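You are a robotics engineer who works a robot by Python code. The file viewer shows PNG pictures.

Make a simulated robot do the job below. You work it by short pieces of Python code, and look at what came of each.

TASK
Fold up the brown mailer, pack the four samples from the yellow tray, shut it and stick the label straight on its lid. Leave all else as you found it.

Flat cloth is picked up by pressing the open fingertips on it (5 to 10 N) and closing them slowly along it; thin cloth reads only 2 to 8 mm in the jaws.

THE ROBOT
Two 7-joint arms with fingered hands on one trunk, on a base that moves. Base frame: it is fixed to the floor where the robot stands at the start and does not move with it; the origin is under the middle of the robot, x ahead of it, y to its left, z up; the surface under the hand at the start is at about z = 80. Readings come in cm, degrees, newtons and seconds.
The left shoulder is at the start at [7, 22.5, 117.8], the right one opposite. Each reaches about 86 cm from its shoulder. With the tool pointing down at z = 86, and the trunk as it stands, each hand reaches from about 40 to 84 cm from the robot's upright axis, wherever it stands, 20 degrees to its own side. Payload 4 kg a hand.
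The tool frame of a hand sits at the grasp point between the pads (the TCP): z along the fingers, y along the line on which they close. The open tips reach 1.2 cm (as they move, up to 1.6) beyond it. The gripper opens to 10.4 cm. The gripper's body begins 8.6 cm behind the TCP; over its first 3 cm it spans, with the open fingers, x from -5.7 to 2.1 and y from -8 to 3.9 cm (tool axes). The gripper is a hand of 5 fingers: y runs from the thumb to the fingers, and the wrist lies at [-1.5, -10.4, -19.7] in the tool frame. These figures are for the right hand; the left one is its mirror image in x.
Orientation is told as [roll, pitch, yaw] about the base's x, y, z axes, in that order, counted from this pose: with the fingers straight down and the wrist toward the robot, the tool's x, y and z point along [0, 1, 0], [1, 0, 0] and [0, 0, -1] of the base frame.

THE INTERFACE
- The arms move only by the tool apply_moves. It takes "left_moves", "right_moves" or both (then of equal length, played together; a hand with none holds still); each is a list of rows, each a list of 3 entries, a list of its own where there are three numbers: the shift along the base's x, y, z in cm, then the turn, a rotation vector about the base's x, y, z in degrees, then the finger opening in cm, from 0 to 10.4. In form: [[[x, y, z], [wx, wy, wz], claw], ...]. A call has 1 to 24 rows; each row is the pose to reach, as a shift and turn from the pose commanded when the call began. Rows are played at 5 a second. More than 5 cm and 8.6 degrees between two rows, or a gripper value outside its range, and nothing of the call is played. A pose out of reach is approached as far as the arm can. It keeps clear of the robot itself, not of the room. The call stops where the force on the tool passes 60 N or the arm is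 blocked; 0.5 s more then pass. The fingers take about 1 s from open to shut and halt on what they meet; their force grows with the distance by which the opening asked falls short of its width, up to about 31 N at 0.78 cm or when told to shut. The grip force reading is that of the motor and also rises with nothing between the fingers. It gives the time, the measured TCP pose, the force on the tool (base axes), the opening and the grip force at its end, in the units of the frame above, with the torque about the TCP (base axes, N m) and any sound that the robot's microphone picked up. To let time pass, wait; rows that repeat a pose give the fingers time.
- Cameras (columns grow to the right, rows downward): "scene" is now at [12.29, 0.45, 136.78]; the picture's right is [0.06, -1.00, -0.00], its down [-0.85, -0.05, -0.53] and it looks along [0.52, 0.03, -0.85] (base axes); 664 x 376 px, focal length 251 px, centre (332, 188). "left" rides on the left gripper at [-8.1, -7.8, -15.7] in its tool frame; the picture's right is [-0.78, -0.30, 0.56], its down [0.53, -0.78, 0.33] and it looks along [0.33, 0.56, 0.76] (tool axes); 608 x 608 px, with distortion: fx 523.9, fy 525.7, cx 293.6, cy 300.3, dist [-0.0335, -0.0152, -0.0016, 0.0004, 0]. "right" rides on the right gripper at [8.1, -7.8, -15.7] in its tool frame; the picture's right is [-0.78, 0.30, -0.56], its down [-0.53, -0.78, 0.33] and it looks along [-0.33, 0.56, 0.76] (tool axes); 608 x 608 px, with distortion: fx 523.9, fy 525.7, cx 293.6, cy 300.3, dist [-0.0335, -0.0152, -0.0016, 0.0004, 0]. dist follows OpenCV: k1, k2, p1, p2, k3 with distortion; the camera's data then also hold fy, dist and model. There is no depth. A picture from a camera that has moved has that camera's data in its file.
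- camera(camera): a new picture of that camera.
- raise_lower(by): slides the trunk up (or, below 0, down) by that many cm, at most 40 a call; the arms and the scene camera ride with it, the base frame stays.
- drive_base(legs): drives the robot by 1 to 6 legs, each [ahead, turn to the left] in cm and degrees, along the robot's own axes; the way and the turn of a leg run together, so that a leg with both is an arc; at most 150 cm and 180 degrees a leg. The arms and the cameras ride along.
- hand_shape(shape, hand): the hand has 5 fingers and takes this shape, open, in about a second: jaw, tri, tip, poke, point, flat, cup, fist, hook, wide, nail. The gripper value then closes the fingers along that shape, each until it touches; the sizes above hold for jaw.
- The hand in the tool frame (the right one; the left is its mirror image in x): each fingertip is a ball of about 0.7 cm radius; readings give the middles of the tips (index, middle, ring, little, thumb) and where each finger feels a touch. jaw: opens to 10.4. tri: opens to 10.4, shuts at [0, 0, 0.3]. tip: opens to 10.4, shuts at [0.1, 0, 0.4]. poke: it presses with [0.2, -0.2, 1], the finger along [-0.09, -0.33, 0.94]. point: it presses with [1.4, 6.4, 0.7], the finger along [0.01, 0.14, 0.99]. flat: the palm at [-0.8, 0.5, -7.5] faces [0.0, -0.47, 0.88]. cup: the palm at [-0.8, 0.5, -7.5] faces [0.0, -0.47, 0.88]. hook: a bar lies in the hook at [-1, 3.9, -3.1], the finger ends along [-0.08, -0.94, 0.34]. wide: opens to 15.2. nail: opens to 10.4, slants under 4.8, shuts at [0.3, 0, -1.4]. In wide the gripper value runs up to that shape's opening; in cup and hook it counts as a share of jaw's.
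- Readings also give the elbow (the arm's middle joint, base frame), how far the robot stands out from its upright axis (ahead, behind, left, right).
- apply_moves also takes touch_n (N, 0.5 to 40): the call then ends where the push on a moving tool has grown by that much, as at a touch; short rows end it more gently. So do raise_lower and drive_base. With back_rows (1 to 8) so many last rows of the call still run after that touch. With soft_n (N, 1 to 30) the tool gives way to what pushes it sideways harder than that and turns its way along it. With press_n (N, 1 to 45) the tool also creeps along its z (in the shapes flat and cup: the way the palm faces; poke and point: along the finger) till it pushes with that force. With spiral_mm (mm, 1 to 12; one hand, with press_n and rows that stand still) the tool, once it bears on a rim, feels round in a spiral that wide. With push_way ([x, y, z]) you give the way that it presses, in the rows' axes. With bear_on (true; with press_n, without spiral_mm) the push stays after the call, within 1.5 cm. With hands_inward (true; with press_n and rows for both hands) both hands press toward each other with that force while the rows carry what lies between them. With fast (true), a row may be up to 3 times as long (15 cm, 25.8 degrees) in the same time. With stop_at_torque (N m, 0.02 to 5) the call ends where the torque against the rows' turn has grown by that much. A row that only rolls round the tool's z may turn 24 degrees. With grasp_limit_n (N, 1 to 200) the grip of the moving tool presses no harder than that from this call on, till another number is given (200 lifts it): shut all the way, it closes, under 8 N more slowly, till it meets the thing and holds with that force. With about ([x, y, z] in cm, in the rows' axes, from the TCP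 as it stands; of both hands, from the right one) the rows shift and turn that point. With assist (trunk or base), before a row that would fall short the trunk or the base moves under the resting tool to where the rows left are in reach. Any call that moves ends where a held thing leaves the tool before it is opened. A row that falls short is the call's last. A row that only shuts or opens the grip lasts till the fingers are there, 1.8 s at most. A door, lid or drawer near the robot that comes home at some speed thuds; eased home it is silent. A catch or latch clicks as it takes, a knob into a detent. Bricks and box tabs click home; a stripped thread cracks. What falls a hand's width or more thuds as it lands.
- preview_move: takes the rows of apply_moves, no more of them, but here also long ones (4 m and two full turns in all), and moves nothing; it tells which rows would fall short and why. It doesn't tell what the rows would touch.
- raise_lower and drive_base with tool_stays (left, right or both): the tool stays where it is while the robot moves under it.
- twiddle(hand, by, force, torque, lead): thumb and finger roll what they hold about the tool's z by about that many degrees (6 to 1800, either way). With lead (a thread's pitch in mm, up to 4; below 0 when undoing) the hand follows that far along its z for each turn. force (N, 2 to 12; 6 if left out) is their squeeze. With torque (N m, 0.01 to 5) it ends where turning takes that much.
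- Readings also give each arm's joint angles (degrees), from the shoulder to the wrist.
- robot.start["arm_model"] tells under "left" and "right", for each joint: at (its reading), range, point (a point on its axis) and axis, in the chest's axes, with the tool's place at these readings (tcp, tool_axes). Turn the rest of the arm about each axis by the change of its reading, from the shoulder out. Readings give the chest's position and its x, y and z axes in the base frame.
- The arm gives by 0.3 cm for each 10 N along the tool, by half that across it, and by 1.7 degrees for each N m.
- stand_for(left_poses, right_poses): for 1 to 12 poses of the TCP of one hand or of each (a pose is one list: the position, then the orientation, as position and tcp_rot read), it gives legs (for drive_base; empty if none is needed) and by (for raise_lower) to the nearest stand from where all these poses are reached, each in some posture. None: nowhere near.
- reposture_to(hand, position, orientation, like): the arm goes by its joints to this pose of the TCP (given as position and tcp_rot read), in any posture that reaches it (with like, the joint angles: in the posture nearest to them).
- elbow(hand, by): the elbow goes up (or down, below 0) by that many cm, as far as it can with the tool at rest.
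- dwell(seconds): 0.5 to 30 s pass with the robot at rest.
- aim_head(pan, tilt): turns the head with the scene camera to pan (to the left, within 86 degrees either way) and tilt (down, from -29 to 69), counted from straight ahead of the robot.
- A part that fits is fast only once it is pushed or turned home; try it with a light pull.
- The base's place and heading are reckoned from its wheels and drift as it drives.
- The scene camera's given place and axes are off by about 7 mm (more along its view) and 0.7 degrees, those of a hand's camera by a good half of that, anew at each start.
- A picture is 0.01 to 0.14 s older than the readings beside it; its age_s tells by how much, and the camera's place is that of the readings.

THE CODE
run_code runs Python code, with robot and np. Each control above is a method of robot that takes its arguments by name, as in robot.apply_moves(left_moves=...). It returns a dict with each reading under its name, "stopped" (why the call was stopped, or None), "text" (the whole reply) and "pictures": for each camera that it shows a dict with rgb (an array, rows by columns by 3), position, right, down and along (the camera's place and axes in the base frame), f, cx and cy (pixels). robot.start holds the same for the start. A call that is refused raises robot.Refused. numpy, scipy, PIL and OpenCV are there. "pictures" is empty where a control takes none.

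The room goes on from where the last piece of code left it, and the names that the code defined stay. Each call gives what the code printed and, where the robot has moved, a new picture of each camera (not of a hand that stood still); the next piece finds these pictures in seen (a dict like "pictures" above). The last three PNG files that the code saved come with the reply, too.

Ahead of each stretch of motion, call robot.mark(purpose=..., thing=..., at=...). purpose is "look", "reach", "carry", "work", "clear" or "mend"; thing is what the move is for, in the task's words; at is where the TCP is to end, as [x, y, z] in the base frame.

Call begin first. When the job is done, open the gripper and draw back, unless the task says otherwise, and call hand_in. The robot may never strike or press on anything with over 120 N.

Request:
begin()

```text
The code runs in /workdir/runs/start0.
clock: 0.0
left_position: [47.68, 16.09, 94.03]
left_tcp_rot: [0.0, 0.0, 0.0]
left_ft_force: [0.2, 0.4, 0.8]
left_ft_torque: [-0.01, -0.03, 0.01]
left_gripper_width: 10.35
left_gripper_force: 0.0
left_shape: jaw
left_fingertips: [[-0.57, 5.85, 0.28], [1.14, 5.9, 0.45], [2.79, 6.0, 0.02], [4.37, 5.75, -1.83], [0.01, -5.85, 0.17]]
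left_joint angles: [23.4, 9.0, -15.7, 129.7, 5.2, -114.0, 19.5]
left_elbow: [21.91, 27.06, 88.75]
right_position: [41.14, -23.65, 97.77]
right_tcp_rot: [0.0, 0.1, -0.1]
right_ft_force: [0.0, -0.5, 0.4]
right_ft_torque: [0.0, 0.0, 0.01]
right_gripper_width: 10.35
right_gripper_force: 0.0
right_shape: jaw
right_fingertips: [[0.56, 5.78, 0.33], [-1.09, 5.85, 0.34], [-2.82, 5.81, -0.05], [-4.28, 5.71, -1.85], [0.05, -5.88, 0.22]]
right_joint angles: [23.1, 37.6, -9.6, 143.7, 36.9, -114.9, 38.9]
right_elbow: [18.94, -42.23, 94.41]
trunk travel left (down, up): [-67.3, 26.7]
robot x, y, heading: [0.06, -0.22, -0.1]
stands out: [55.3, 27.0, 33.2, 49.9]
chest position: [0.0, -0.02, 117.77]
chest axes: [[1.0, 0.0, -0.0001], [0.0, 1.0, 0.0001], [0.0001, -0.0001, 1.0]]
head pan, tilt: [3.6, 58.3]
at 0 s; pictures: scene, right, left
```

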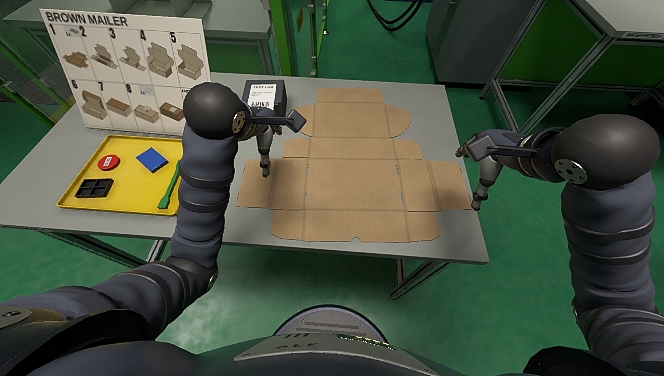

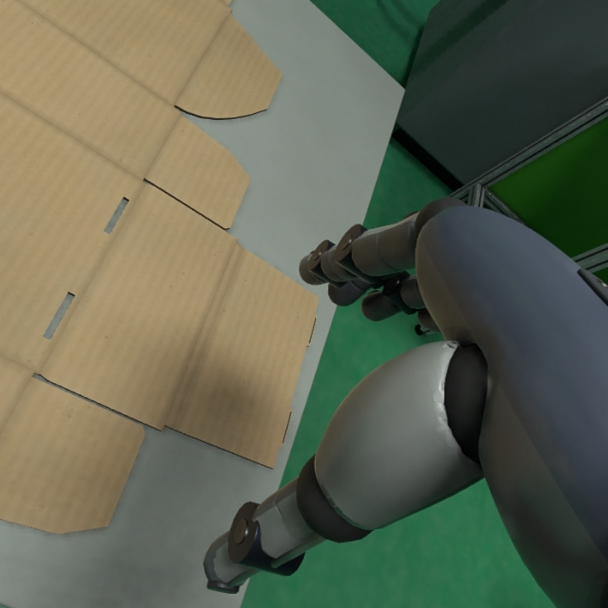

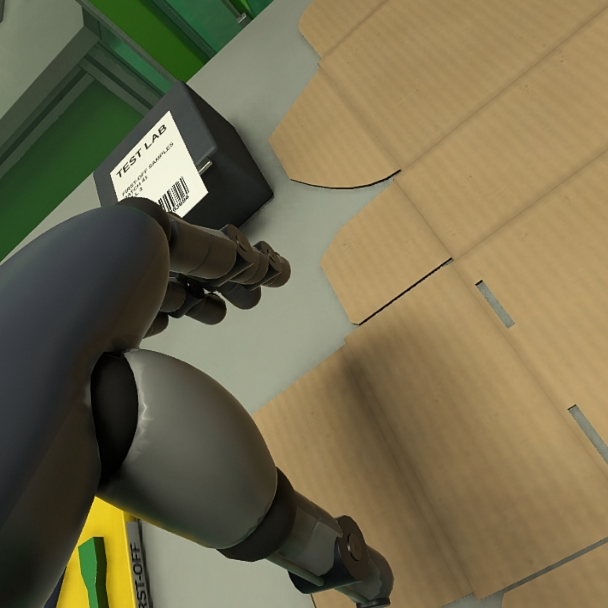

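```python
import numpy as np, cv2, json
from PIL import Image
print(robot.start.keys())
P=robot.start['pictures']
for k,v in P.items():
    print(k,{a:(b if a!='rgb' else b.shape) for a,b in v.items()})
def crop(pic,box,s,name):
    im=Image.fromarray(pic['rgb'] if isinstance(pic,dict) else pic).crop(box)
    im=im.resize((int(im.width*s),int(im.height*s)),Image.LANCZOS); im.save(name)
crop(P['scene'],(30,0,230,140),6,'a.png')
crop(P['scene'],(220,60,500,260),5,'b.png')
crop(P['scene'],(40,120,240,230),6,'c.png')
print(robot.start['arm_model'])
```

```text
dict_keys(['stopped', 'text', 'clock', 'left_position', 'left_tcp_rot', 'left_ft_force', 'left_ft_torque', 'left_gripper_width', 'left_gripper_force', 'left_shape', 'left_fingertips', 'left_joint angles', 'left_elbow', 'right_position', 'right_tcp_rot', 'right_ft_force', 'right_ft_torque', 'right_gripper_width', 'right_gripper_force', 'right_shape', 'right_fingertips', 'right_joint angles', 'right_elbow', 'trunk travel left (down, up)', 'robot x, y, heading', 'stands out', 'chest position', 'chest axes', 'head pan, tilt', 'pictures', 'arm_model'])
scene {'position': array([ 12.29,   0.45, 136.78]), 'right': array([ 6.34e-02, -9.98e-01, -1.00e-04]), 'down': array([-0.8491, -0.0539, -0.5255]), 'along': array([ 0.5244,  0.0334, -0.8508]), 'f': 251.1, 'cx': 332.0, 'cy': 188.0, 'age_s': 0.028, 'rgb': (376, 664, 3)}
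right {'position': array([ 33.25, -15.64, 113.71]), 'right': array([ 0.2957, -0.7762,  0.5568]), 'down': array([-0.7766, -0.5348, -0.333 ]), 'along': array([ 0.5562, -0.3341, -0.761 ]), 'f': 523.9, 'cx': 293.6, 'cy': 300.3, 'fy': 525.7, 'dist': array([-0.0335, -0.0152, -0.0016,  0.0004,  0.    ]), 'model': 'radial', 'age_s': 0.041, 'rgb': (608, 608, 3)}
left {'position': array([ 39.94,   7.8 , 109.86]), 'right': array([-0.2968, -0.7762, -0.5561]), 'down': array([-0.7773,  0.5347, -0.3314]), 'along': array([ 0.5546,  0.334 , -0.7622]), 'f': 523.9, 'cx': 293.6, 'cy': 300.3, 'fy': 525.7, 'dist': array([-0.0335, -0.0152, -0.0016,  0.0004,  0.    ]), 'model': 'radial', 'age_s': 0.026, 'rgb': (608, 608, 3)}
{'left': {'at': [23.42, 8.95, -15.71, 129.66, 5.15, -114.04, 19.52], 'range': [[-66.0, 170.0], [-23.0, 147.0], [-147.0, 147.0], [2.0, 144.0], [-164.0, 164.0], [-115.0, 115.0], [-172.0, 172.0]], 'point': [[6.98, 15.51, 0.01], [6.98, 22.51, 0.01], [10.87, 24.05, -8.97], [21.75, 27.11, -29.22], [27.88, 23.98, -21.81], [37.21, 17.54, -4.03], [40.52, 17.54, -8.42]], 'axis': [[0.0, -1.0, 0.0001], [0.9175, 0.0, 0.3976], [-0.3928, -0.1556, 0.9064], [-0.1889, -0.9509, -0.2451], [-0.4421, 0.3052, -0.8434], [-0.2669, -0.9425, -0.2011], [-0.602, 0.0, 0.7985]], 'slides': [False, False, False, False, False, False, False], 'tcp': [47.65, 16.04, -23.75], 'tool_axes': [[0.0, 1.0, 0.0], [1.0, 0.0, 0.0002], [0.0002, 0.0, -1.0]]}, 'right': {'at': [23.06, 37.64, -9.59, 143.7, 36.86, -114.86, 38.94], 'range': [[-66.0, 170.0], [-23.0, 147.0], [-147.0, 147.0], [2.0, 144.0], [-164.0, 164.0], [-115.0, 115.0], [-172.0, 172.0]], 'point': [[6.98, -15.49, 0.01], [6.98, -22.49, 0.01], [10.06, -28.54, -7.2], [19.12, -42.38, -23.45], [24.09, -37.24, -16.29], [30.64, -25.21, -0.26], [33.95, -25.21, -4.65]],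 'axis': [[0.0, -1.0, 0.0001], [-0.92, 0.0, -0.3919], [0.3103, -0.6107, -0.7285], [-0.0827, -0.7808, 0.6193], [0.3105, 0.5703, 0.7605], [0.5019, -0.7778, 0.3784], [0.602, 0.0, -0.7985]], 'slides': [False, False, False, False, False, False, False], 'tcp': [41.09, -23.71, -19.99], 'tool_axes': [[-0.0001, 1.0, -0.0001], [1.0, 0.0001, 0.0002], [0.0002, -0.0001, -1.0]]}}
at 0 s; pictures: a.png, b.png, c.png
```

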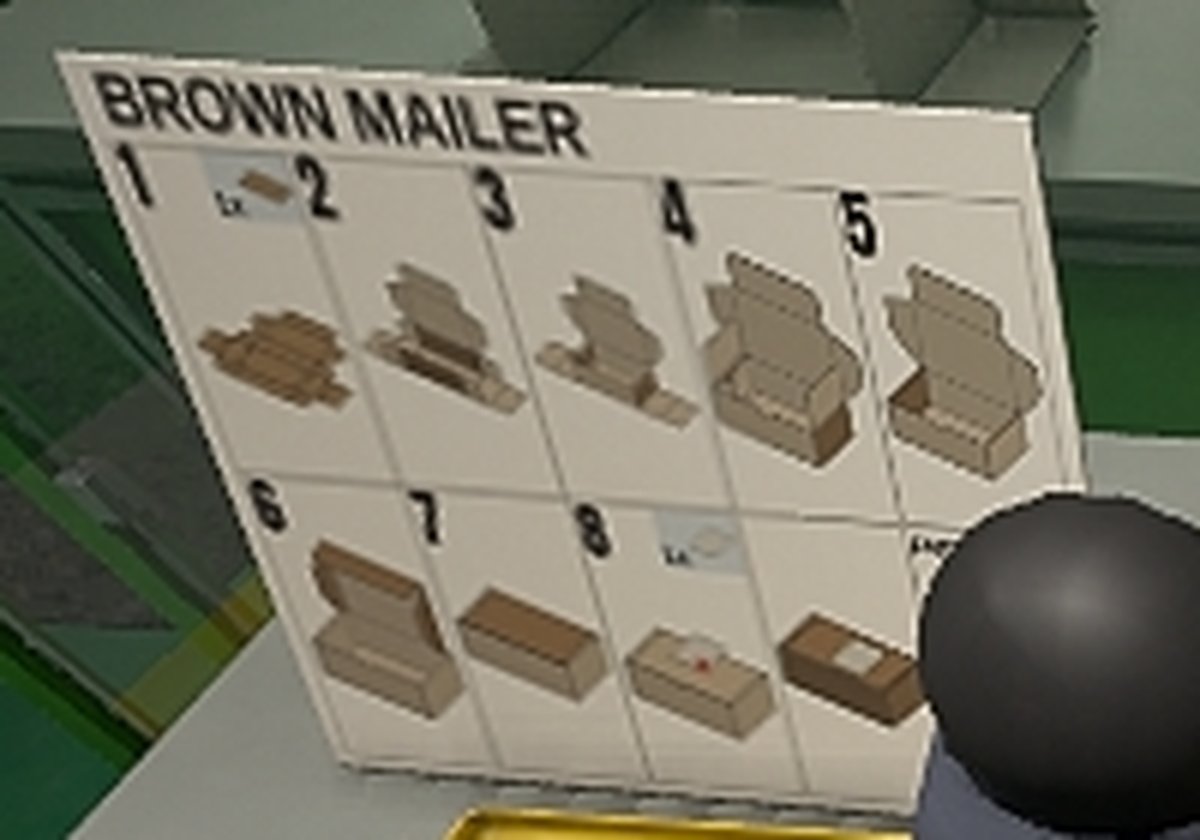

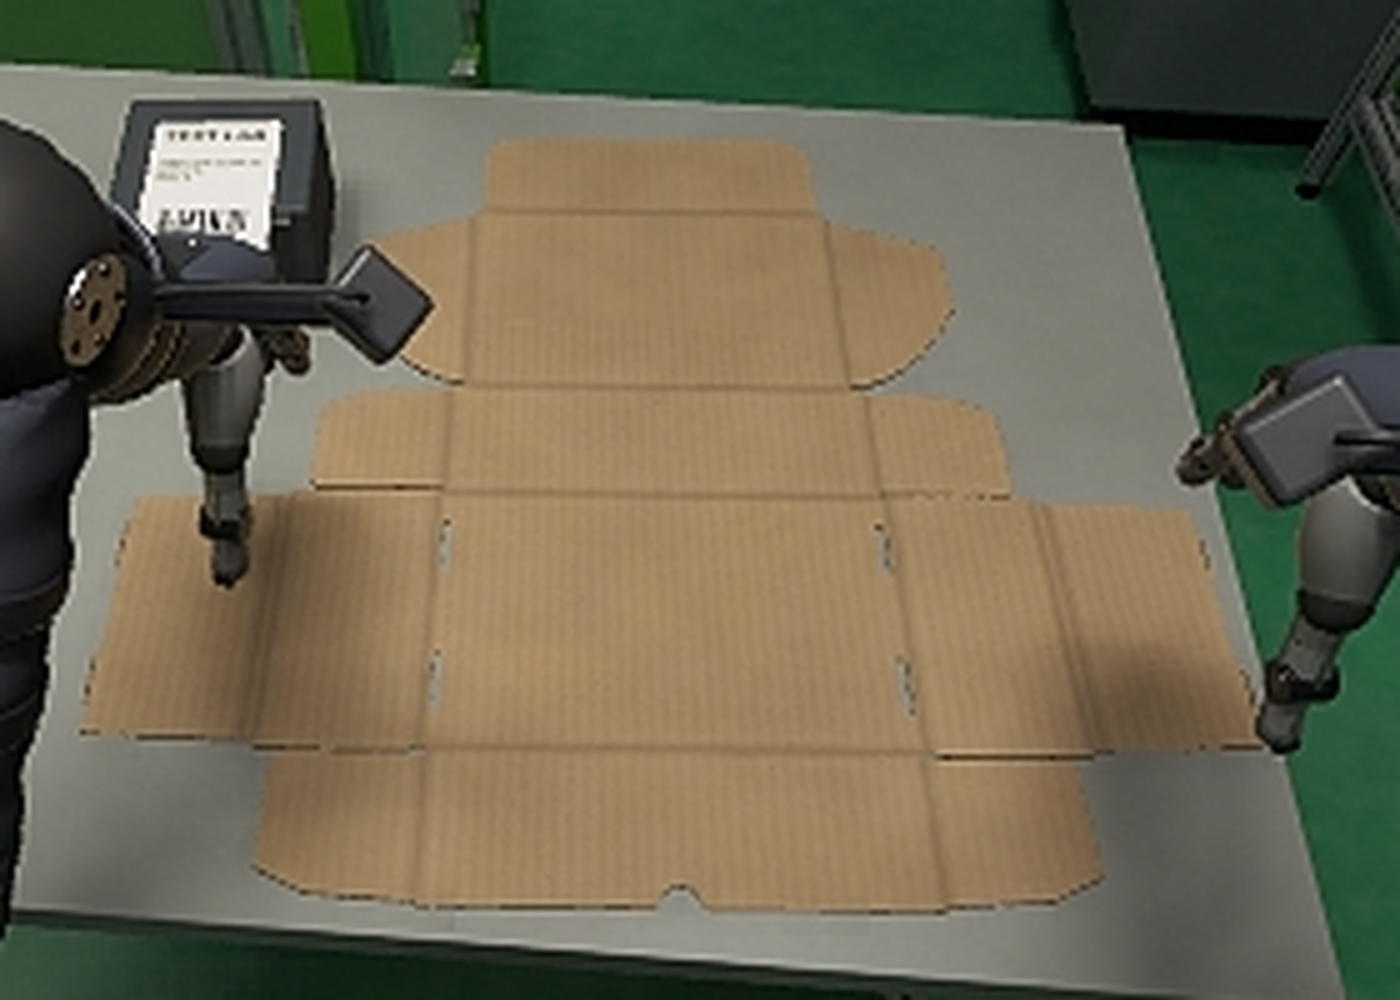

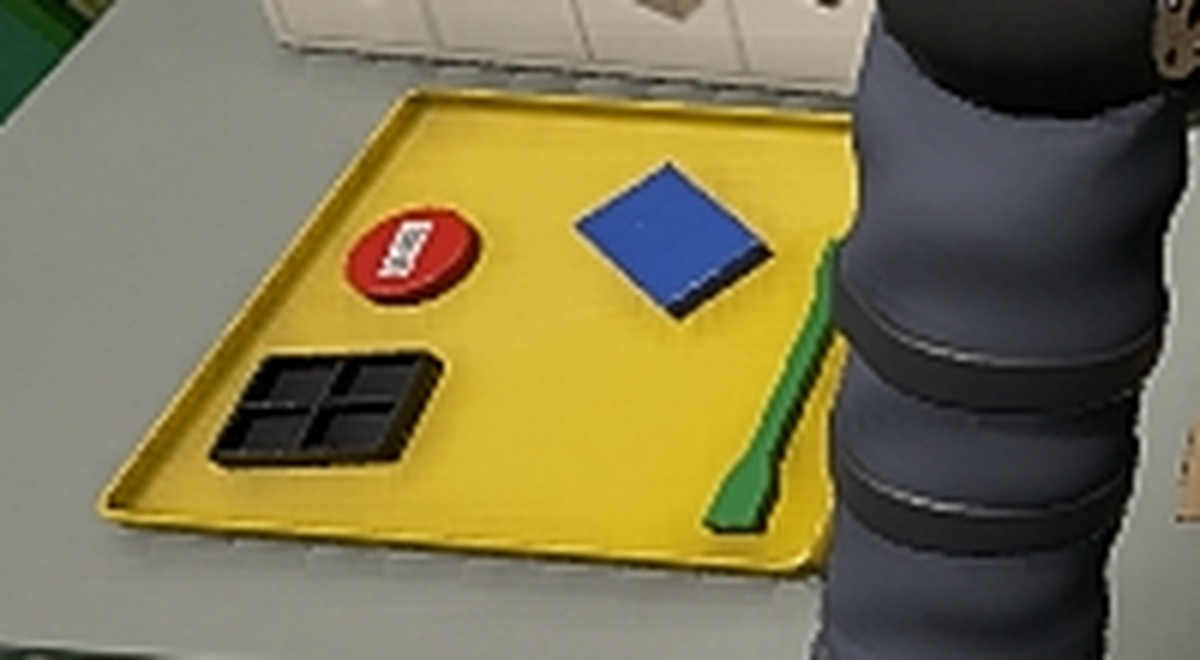

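```python
def proj(pic,X):
    X=np.atleast_2d(np.array(X,float)); d=X-pic['position']
    x=d@pic['right']; y=d@pic['down']; z=d@pic['along']
    x=x/z;y=y/z
    if 'dist' in pic:
        k1,k2,p1,p2,k3=pic['dist']; r2=x*x+y*y
        r2c=np.minimum(r2,1.2)
        f=1+k1*r2c+k2*r2c**2+k3*r2c**3
        x,y=x*f+2*p1*x*y+p2*(r2+2*x*x), y*f+p1*(r2+2*y*y)+2*p2*x*y
    u=pic['f']*x+pic['cx']; v=pic.get('fy',pic['f'])*y+pic['cy']
    u[z<=0]=-1e4
    return np.stack([u,v],1)
def ray(pic,u,v):
    x=(u-pic['cx'])/pic['f']; y=(v-pic['cy'])/pic.get('fy',pic['f'])
    if 'dist' in pic:
        K=np.array([[pic['f'],0,pic['cx']],[0,pic['fy'],pic['cy']],[0,0,1]])
        x,y=cv2.undistortPoints(np.array([[[u,v]]],float),K,np.array(pic['dist'],float))[0,0]
    d=x*pic['right']+y*pic['down']+pic['along']
    return d/np.linalg.norm(d)
def hit(pic,u,v,z):
    d=ray(pic,u,v); t=(z-pic['position'][2])/d[2]; return pic['position']+t*d
def tri(*obs):
    A=np.zeros((3,3));b=np.zeros(3)
    for pic,u,v in obs:
        d=ray(pic,u,v); M=np.eye(3)-np.outer(d,d); A+=M; b+=M@pic['position']
    X=np.linalg.solve(A,b)
    res=[np.linalg.norm((np.eye(3)-np.outer(ray(p,u,v),ray(p,u,v)))@(X-p['position'])) for p,u,v in obs]
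    return X,res
def ortho(pic,z,xr,yr,s,name=None,grid=5):
    xs=np.arange(xr[1],xr[0],-1/s); ys=np.arange(yr[1],yr[0],-1/s)
    Y,X=np.meshgrid(ys,xs)
    uv=proj(pic,np.stack([X.ravel(),Y.ravel(),np.full(X.size,z)],1))
    im=cv2.remap(pic['rgb'],uv[:,0].reshape(X.shape).astype(np.float32),uv[:,1].reshape(X.shape).astype(np.float32),cv2.INTER_CUBIC)
    im=np.ascontiguousarray(im)
    if grid:
        ov=im.copy()
        for x in np.arange(np.ceil(xr[0]/grid)*grid,xr[1],grid):
            r=int(round((xr[1]-x)*s)); cv2.line(ov,(0,r),(im.shape[1],r),(0,255,255),1)
        for y in np.arange(np.ceil(yr[0]/grid)*grid,yr[1],grid):
            c=int(round((yr[1]-y)*s)); cv2.line(ov,(c,0),(c,im.shape[0]),(0,255,255),1)
        im=cv2.addWeighted(ov,0.3,im,0.7,0)
        for x in np.arange(np.ceil(xr[0]/grid)*grid,xr[1],grid):
            r=int(round((xr[1]-x)*s)); cv2.putText(im,'%g'%x,(2,r-2),0,0.45,(255,0,0),1)
        for y in np.arange(np.ceil(yr[0]/grid)*grid,yr[1],grid):
            c=int(round((yr[1]-y)*s)); cv2.putText(im,'%g'%y,(c+2,12),0,0.45,(255,0,0),1)
    if name: Image.fromarray(im).save(name)
    return im
P0=P
ortho(P['scene'],80,(25,90),(-35,35),18,'a.png')
ortho(P['right'],80,(25,90),(-35,35),18,'b.png')
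ortho(P['left'],80,(25,90),(-35,35),18,'c.png');
```

```text
at 0 s; pictures: a.png, b.png, c.png
```

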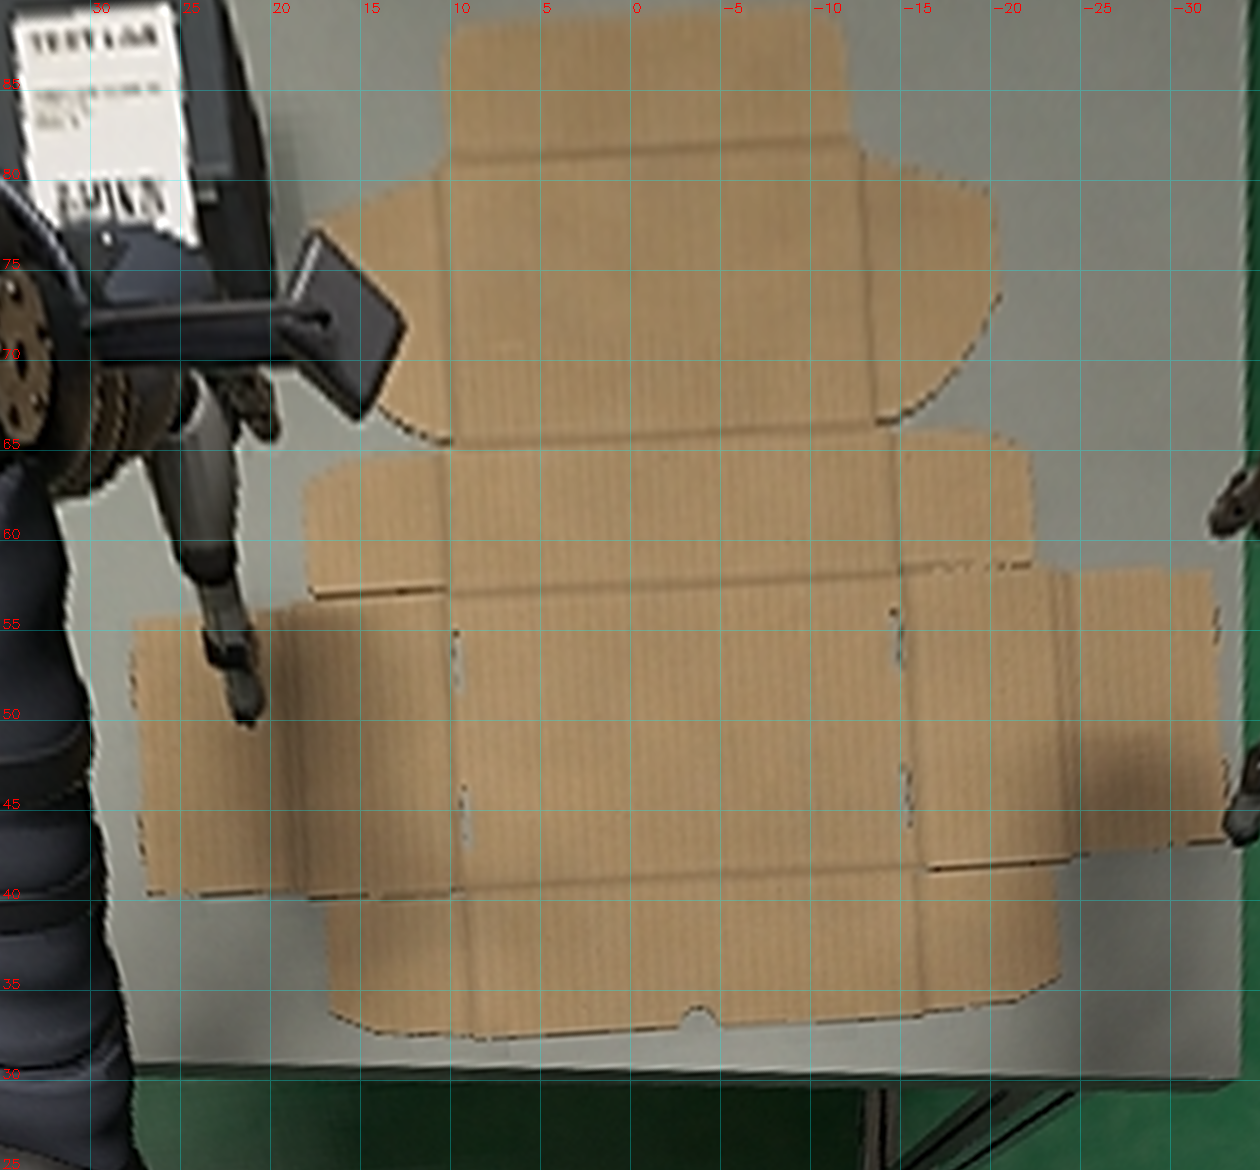

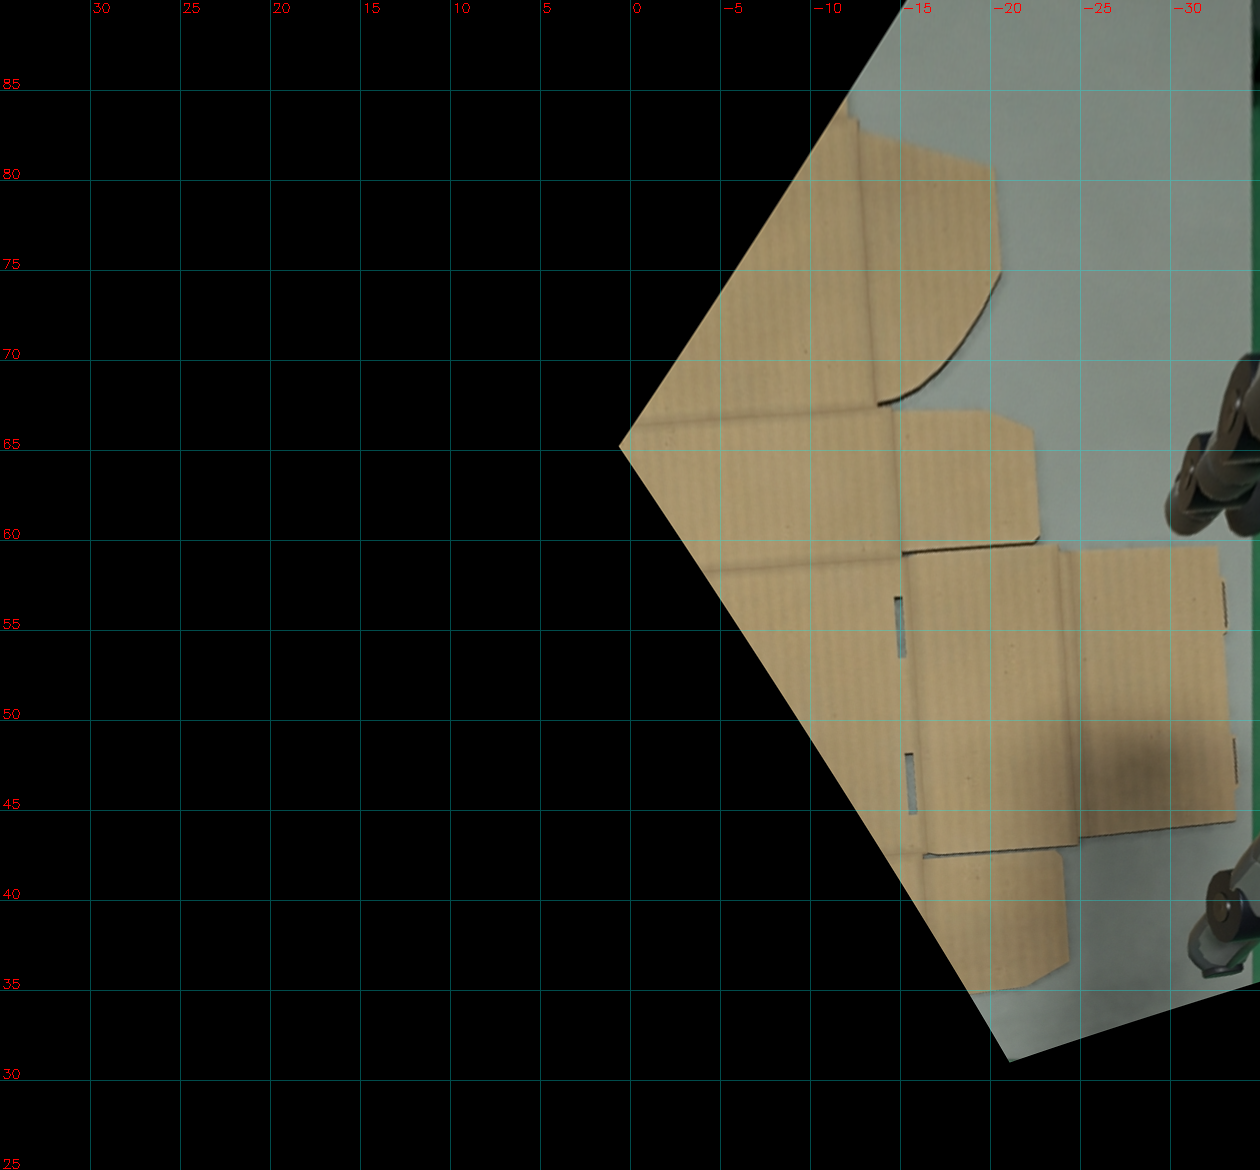

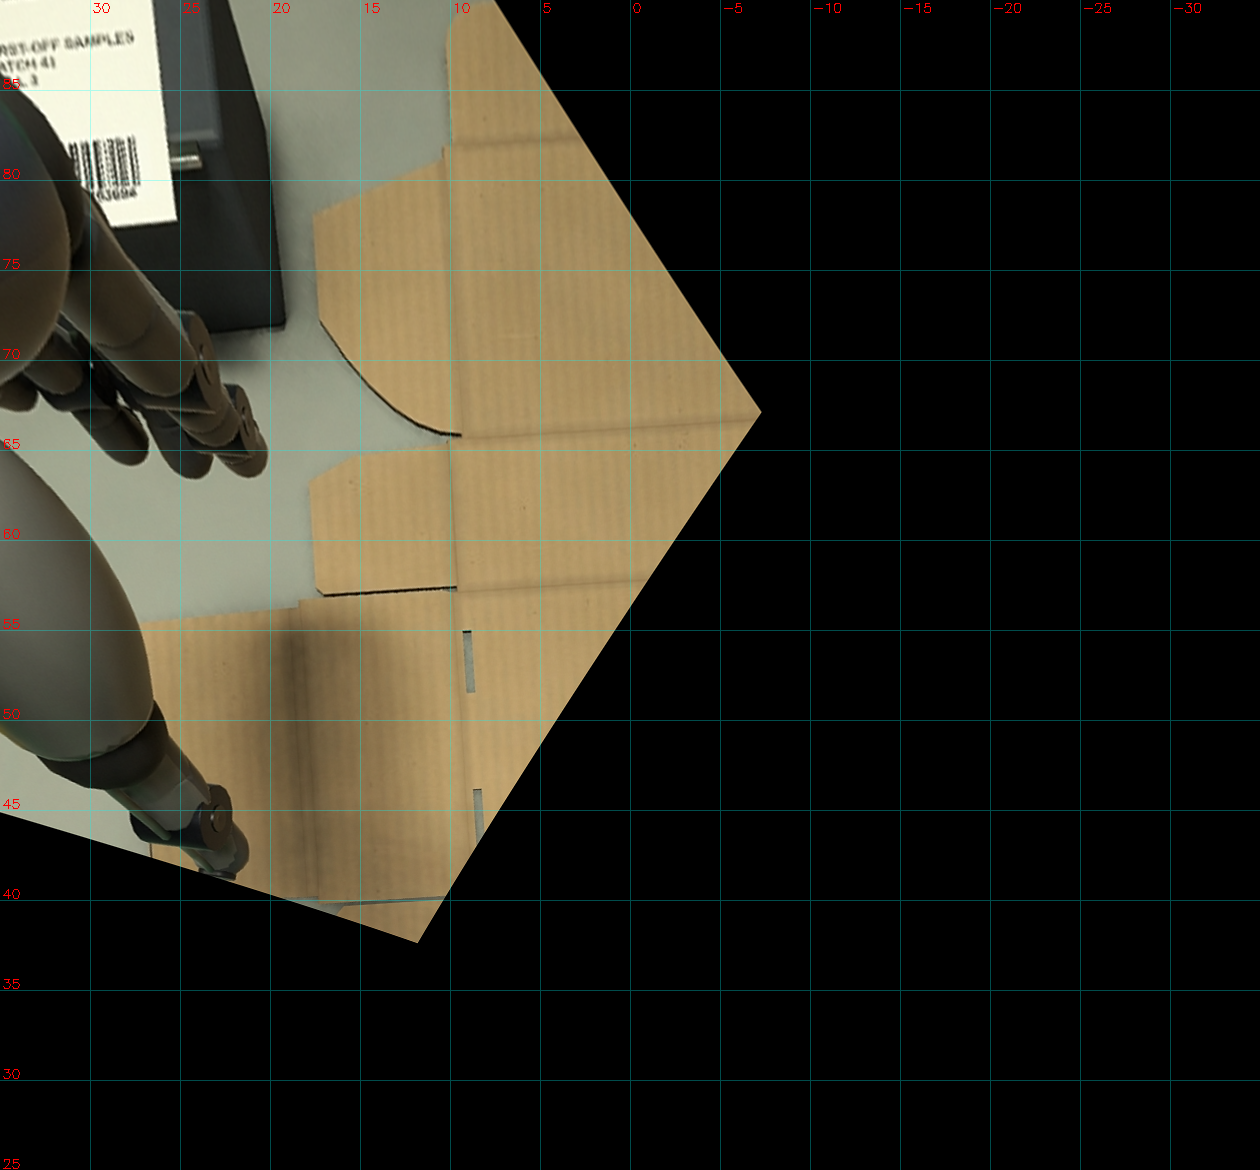

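```python
crop(P['right'],(0,150,340,560),3.5,'a.png')
crop(P['left'],(230,0,608,380),3.5,'b.png')
crop(P['right'],(0,0,340,260),4,'c.png')
```

```text
at 0 s; pictures: a.png, b.png, c.png
```

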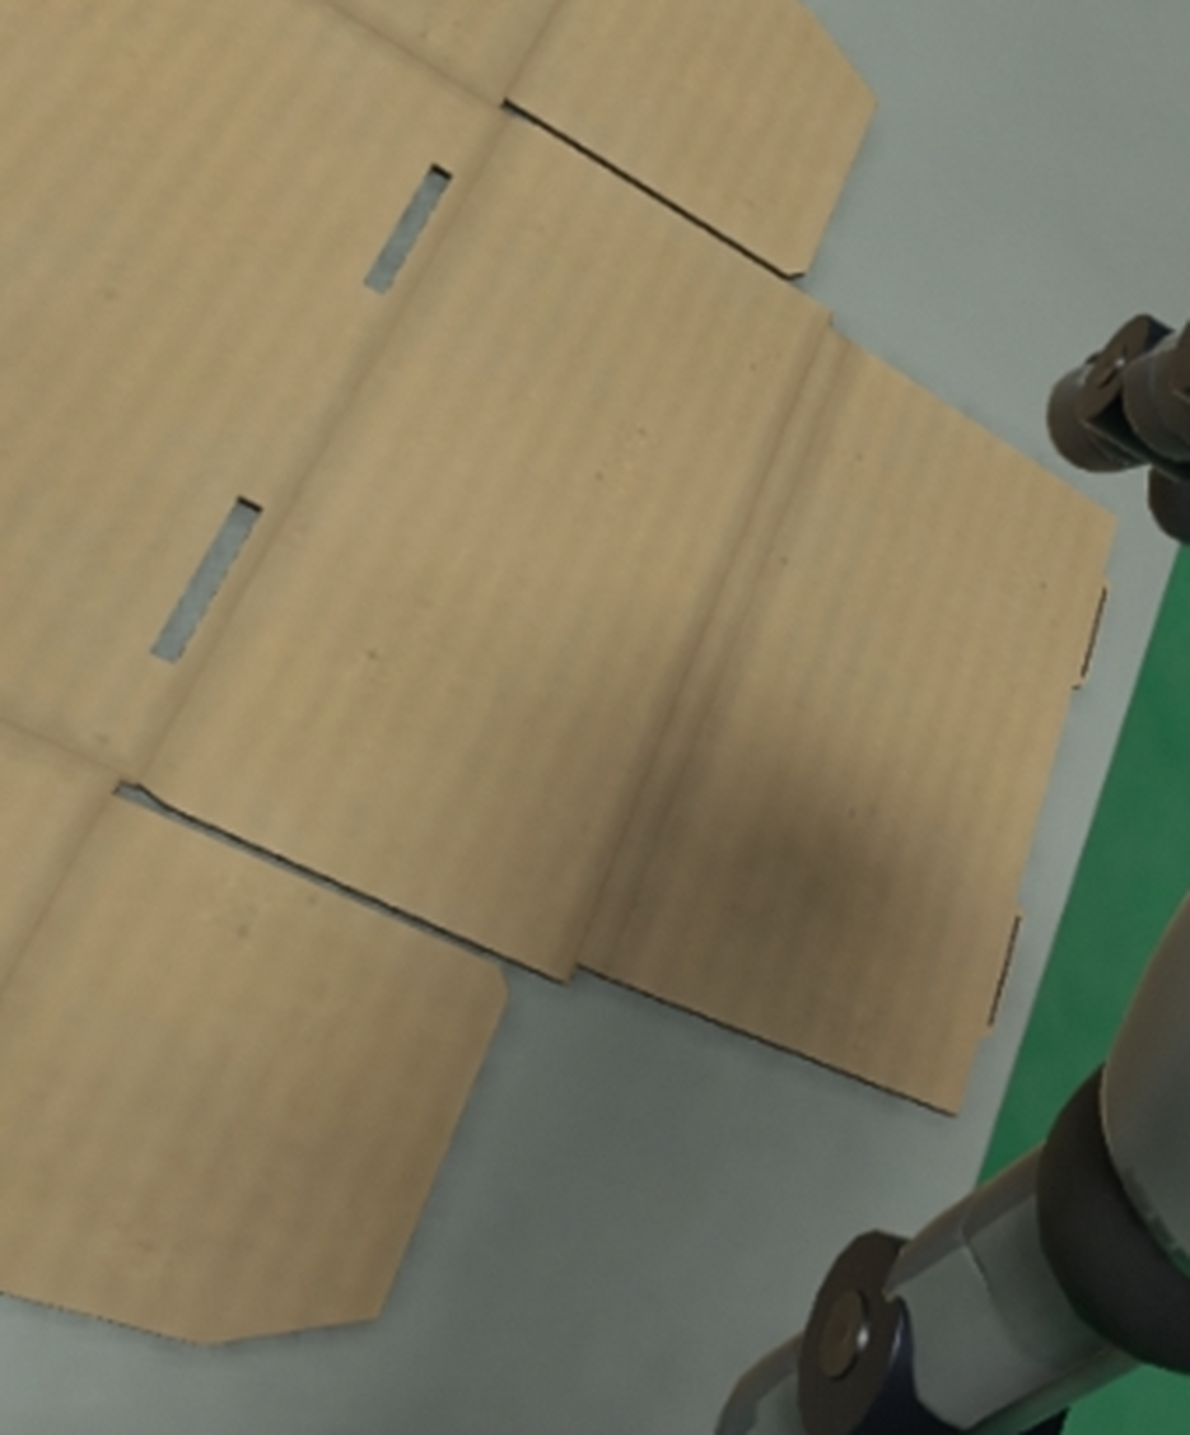

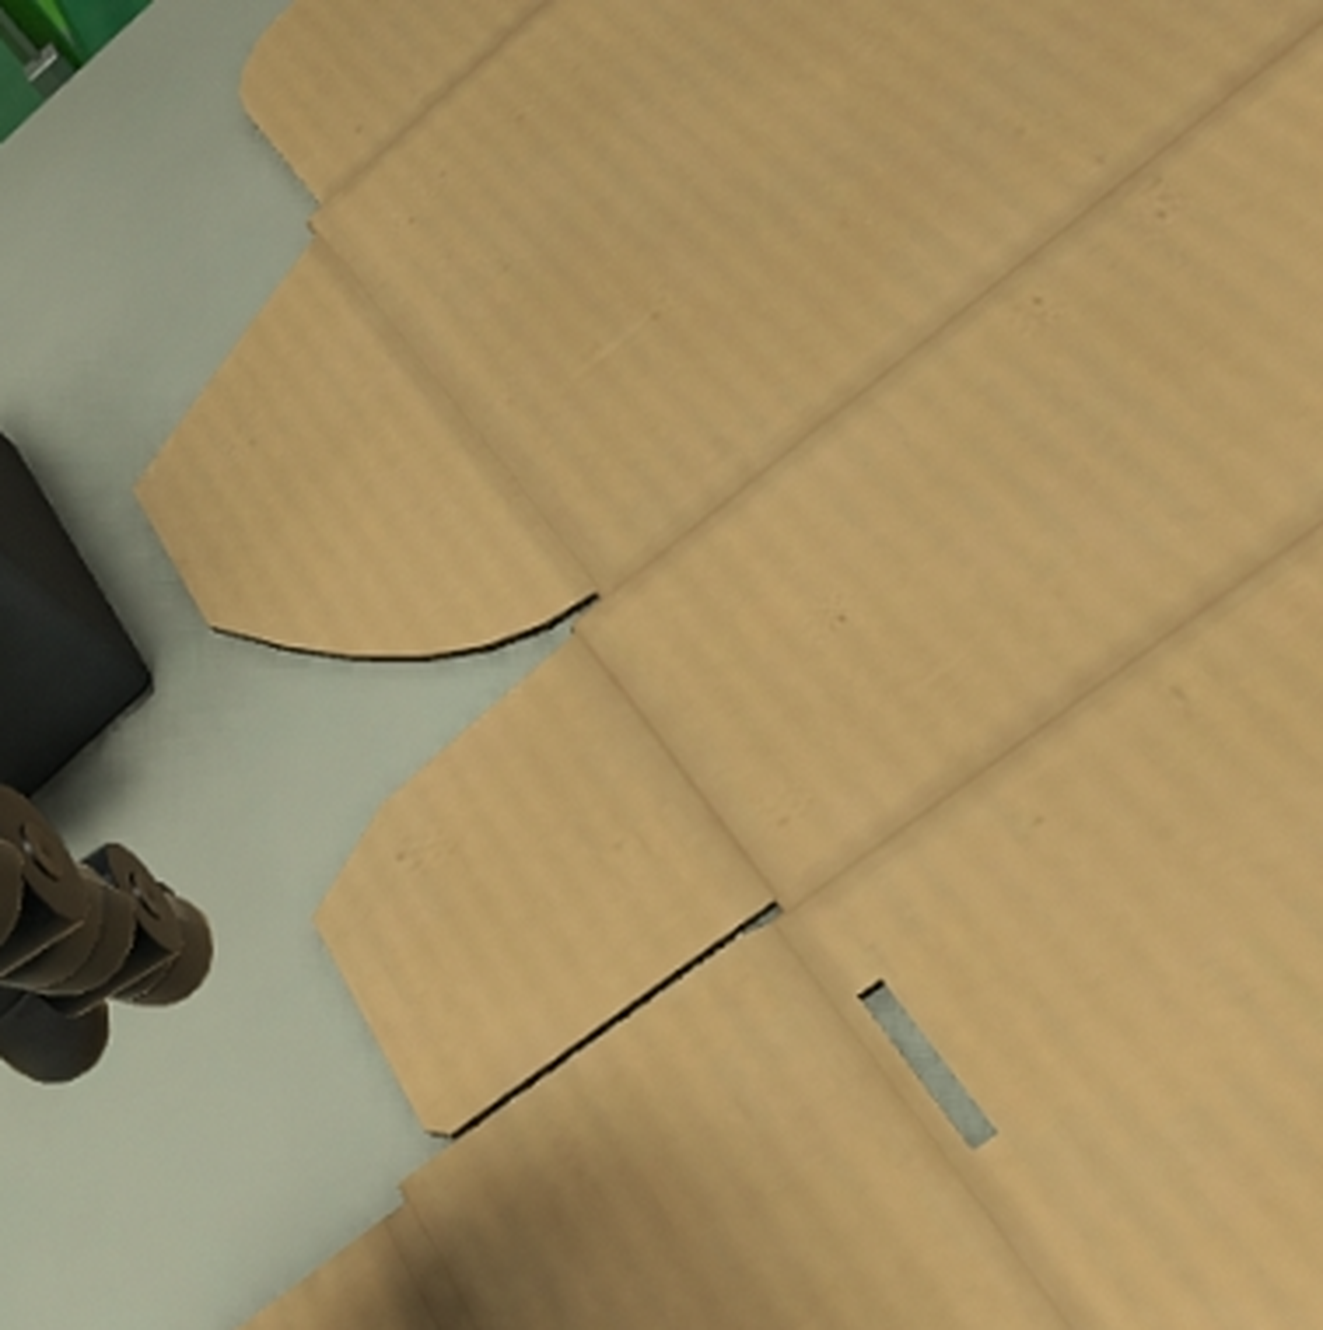

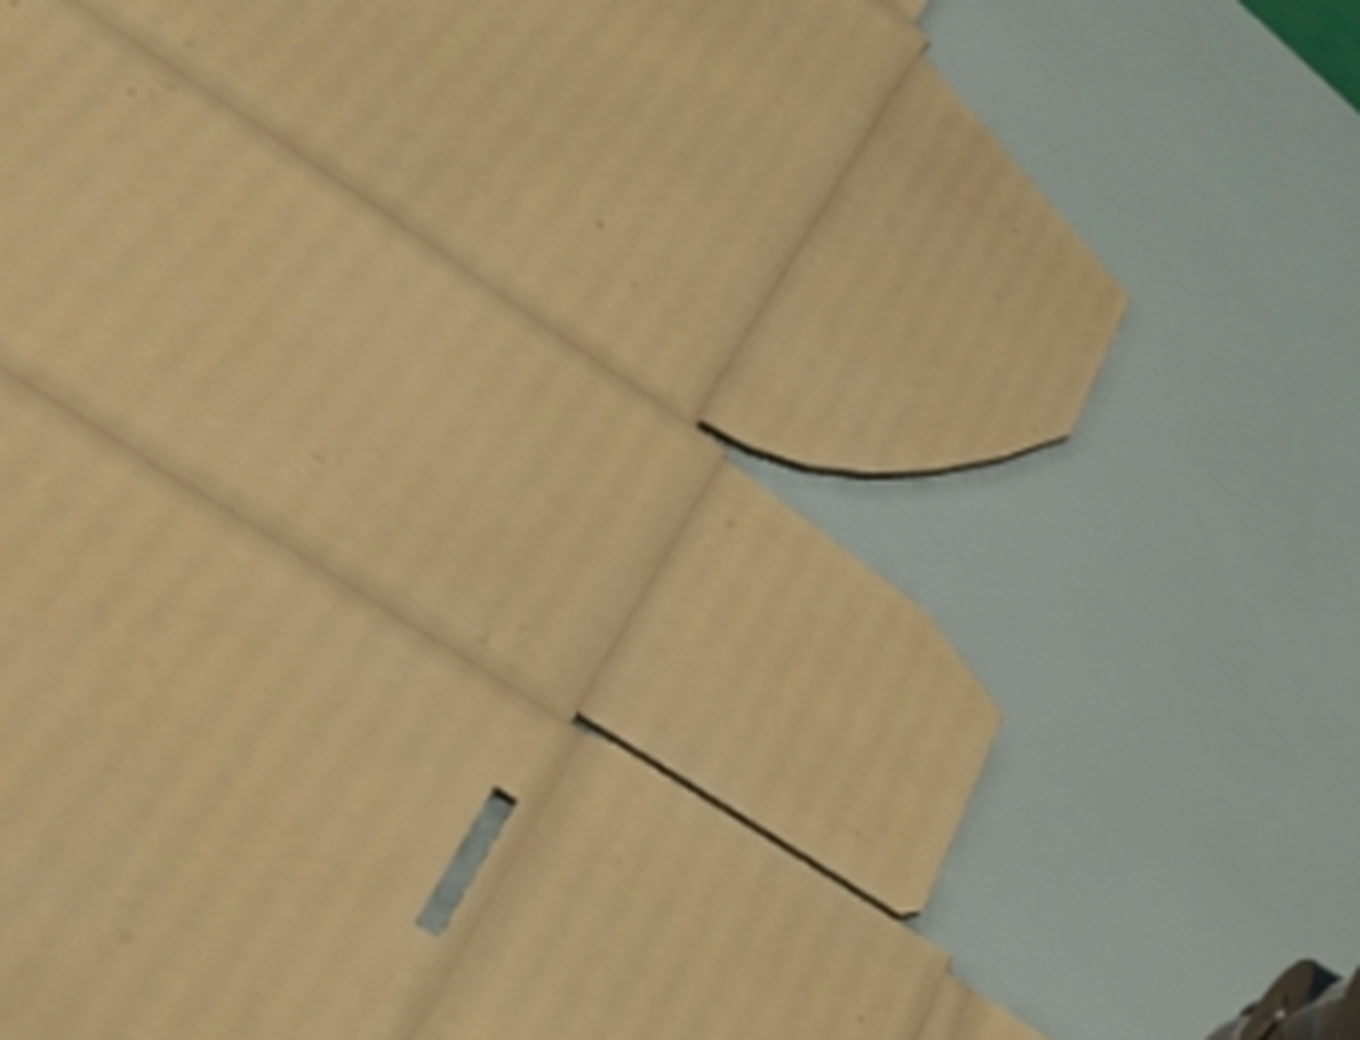

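```python
crop(P['right'],(180,470,340,608),7,'a.png')
crop(P['left'],(140,190,320,350),6,'b.png')
ortho(P['scene'],80,(20,110),(-45,90),10,'c.png');
print(robot.start['text'])
print([m for m in dir(robot) if not m.startswith('_')])
```

```text
clock: 0.0
left_position: [47.68, 16.09, 94.03]
left_tcp_rot: [0.0, 0.0, 0.0]
left_ft_force: [0.2, 0.4, 0.8]
left_ft_torque: [-0.01, -0.03, 0.01]
left_gripper_width: 10.35
left_gripper_force: 0.0
left_shape: jaw
left_fingertips: [[-0.57, 5.85, 0.28], [1.14, 5.9, 0.45], [2.79, 6.0, 0.02], [4.37, 5.75, -1.83], [0.01, -5.85, 0.17]]
left_joint angles: [23.4, 9.0, -15.7, 129.7, 5.2, -114.0, 19.5]
left_elbow: [21.91, 27.06, 88.75]
right_position: [41.14, -23.65, 97.77]
right_tcp_rot: [0.0, 0.1, -0.1]
right_ft_force: [0.0, -0.5, 0.4]
right_ft_torque: [0.0, 0.0, 0.01]
right_gripper_width: 10.35
right_gripper_force: 0.0
right_shape: jaw
right_fingertips: [[0.56, 5.78, 0.33], [-1.09, 5.85, 0.34], [-2.82, 5.81, -0.05], [-4.28, 5.71, -1.85], [0.05, -5.88, 0.22]]
right_joint angles: [23.1, 37.6, -9.6, 143.7, 36.9, -114.9, 38.9]
right_elbow: [18.94, -42.23, 94.41]
trunk travel left (down, up): [-67.3, 26.7]
robot x, y, heading: [0.06, -0.22, -0.1]
stands out: [55.3, 27.0, 33.2, 49.9]
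chest position: [0.0, -0.02, 117.77]
chest axes: [[1.0, 0.0, -0.0001], [0.0, 1.0, 0.0001], [0.0001, -0.0001, 1.0]]
head pan, tilt: [3.6, 58.3]
['Refused', 'start']
at 0 s; pictures: a.png, b.png, c.png
```

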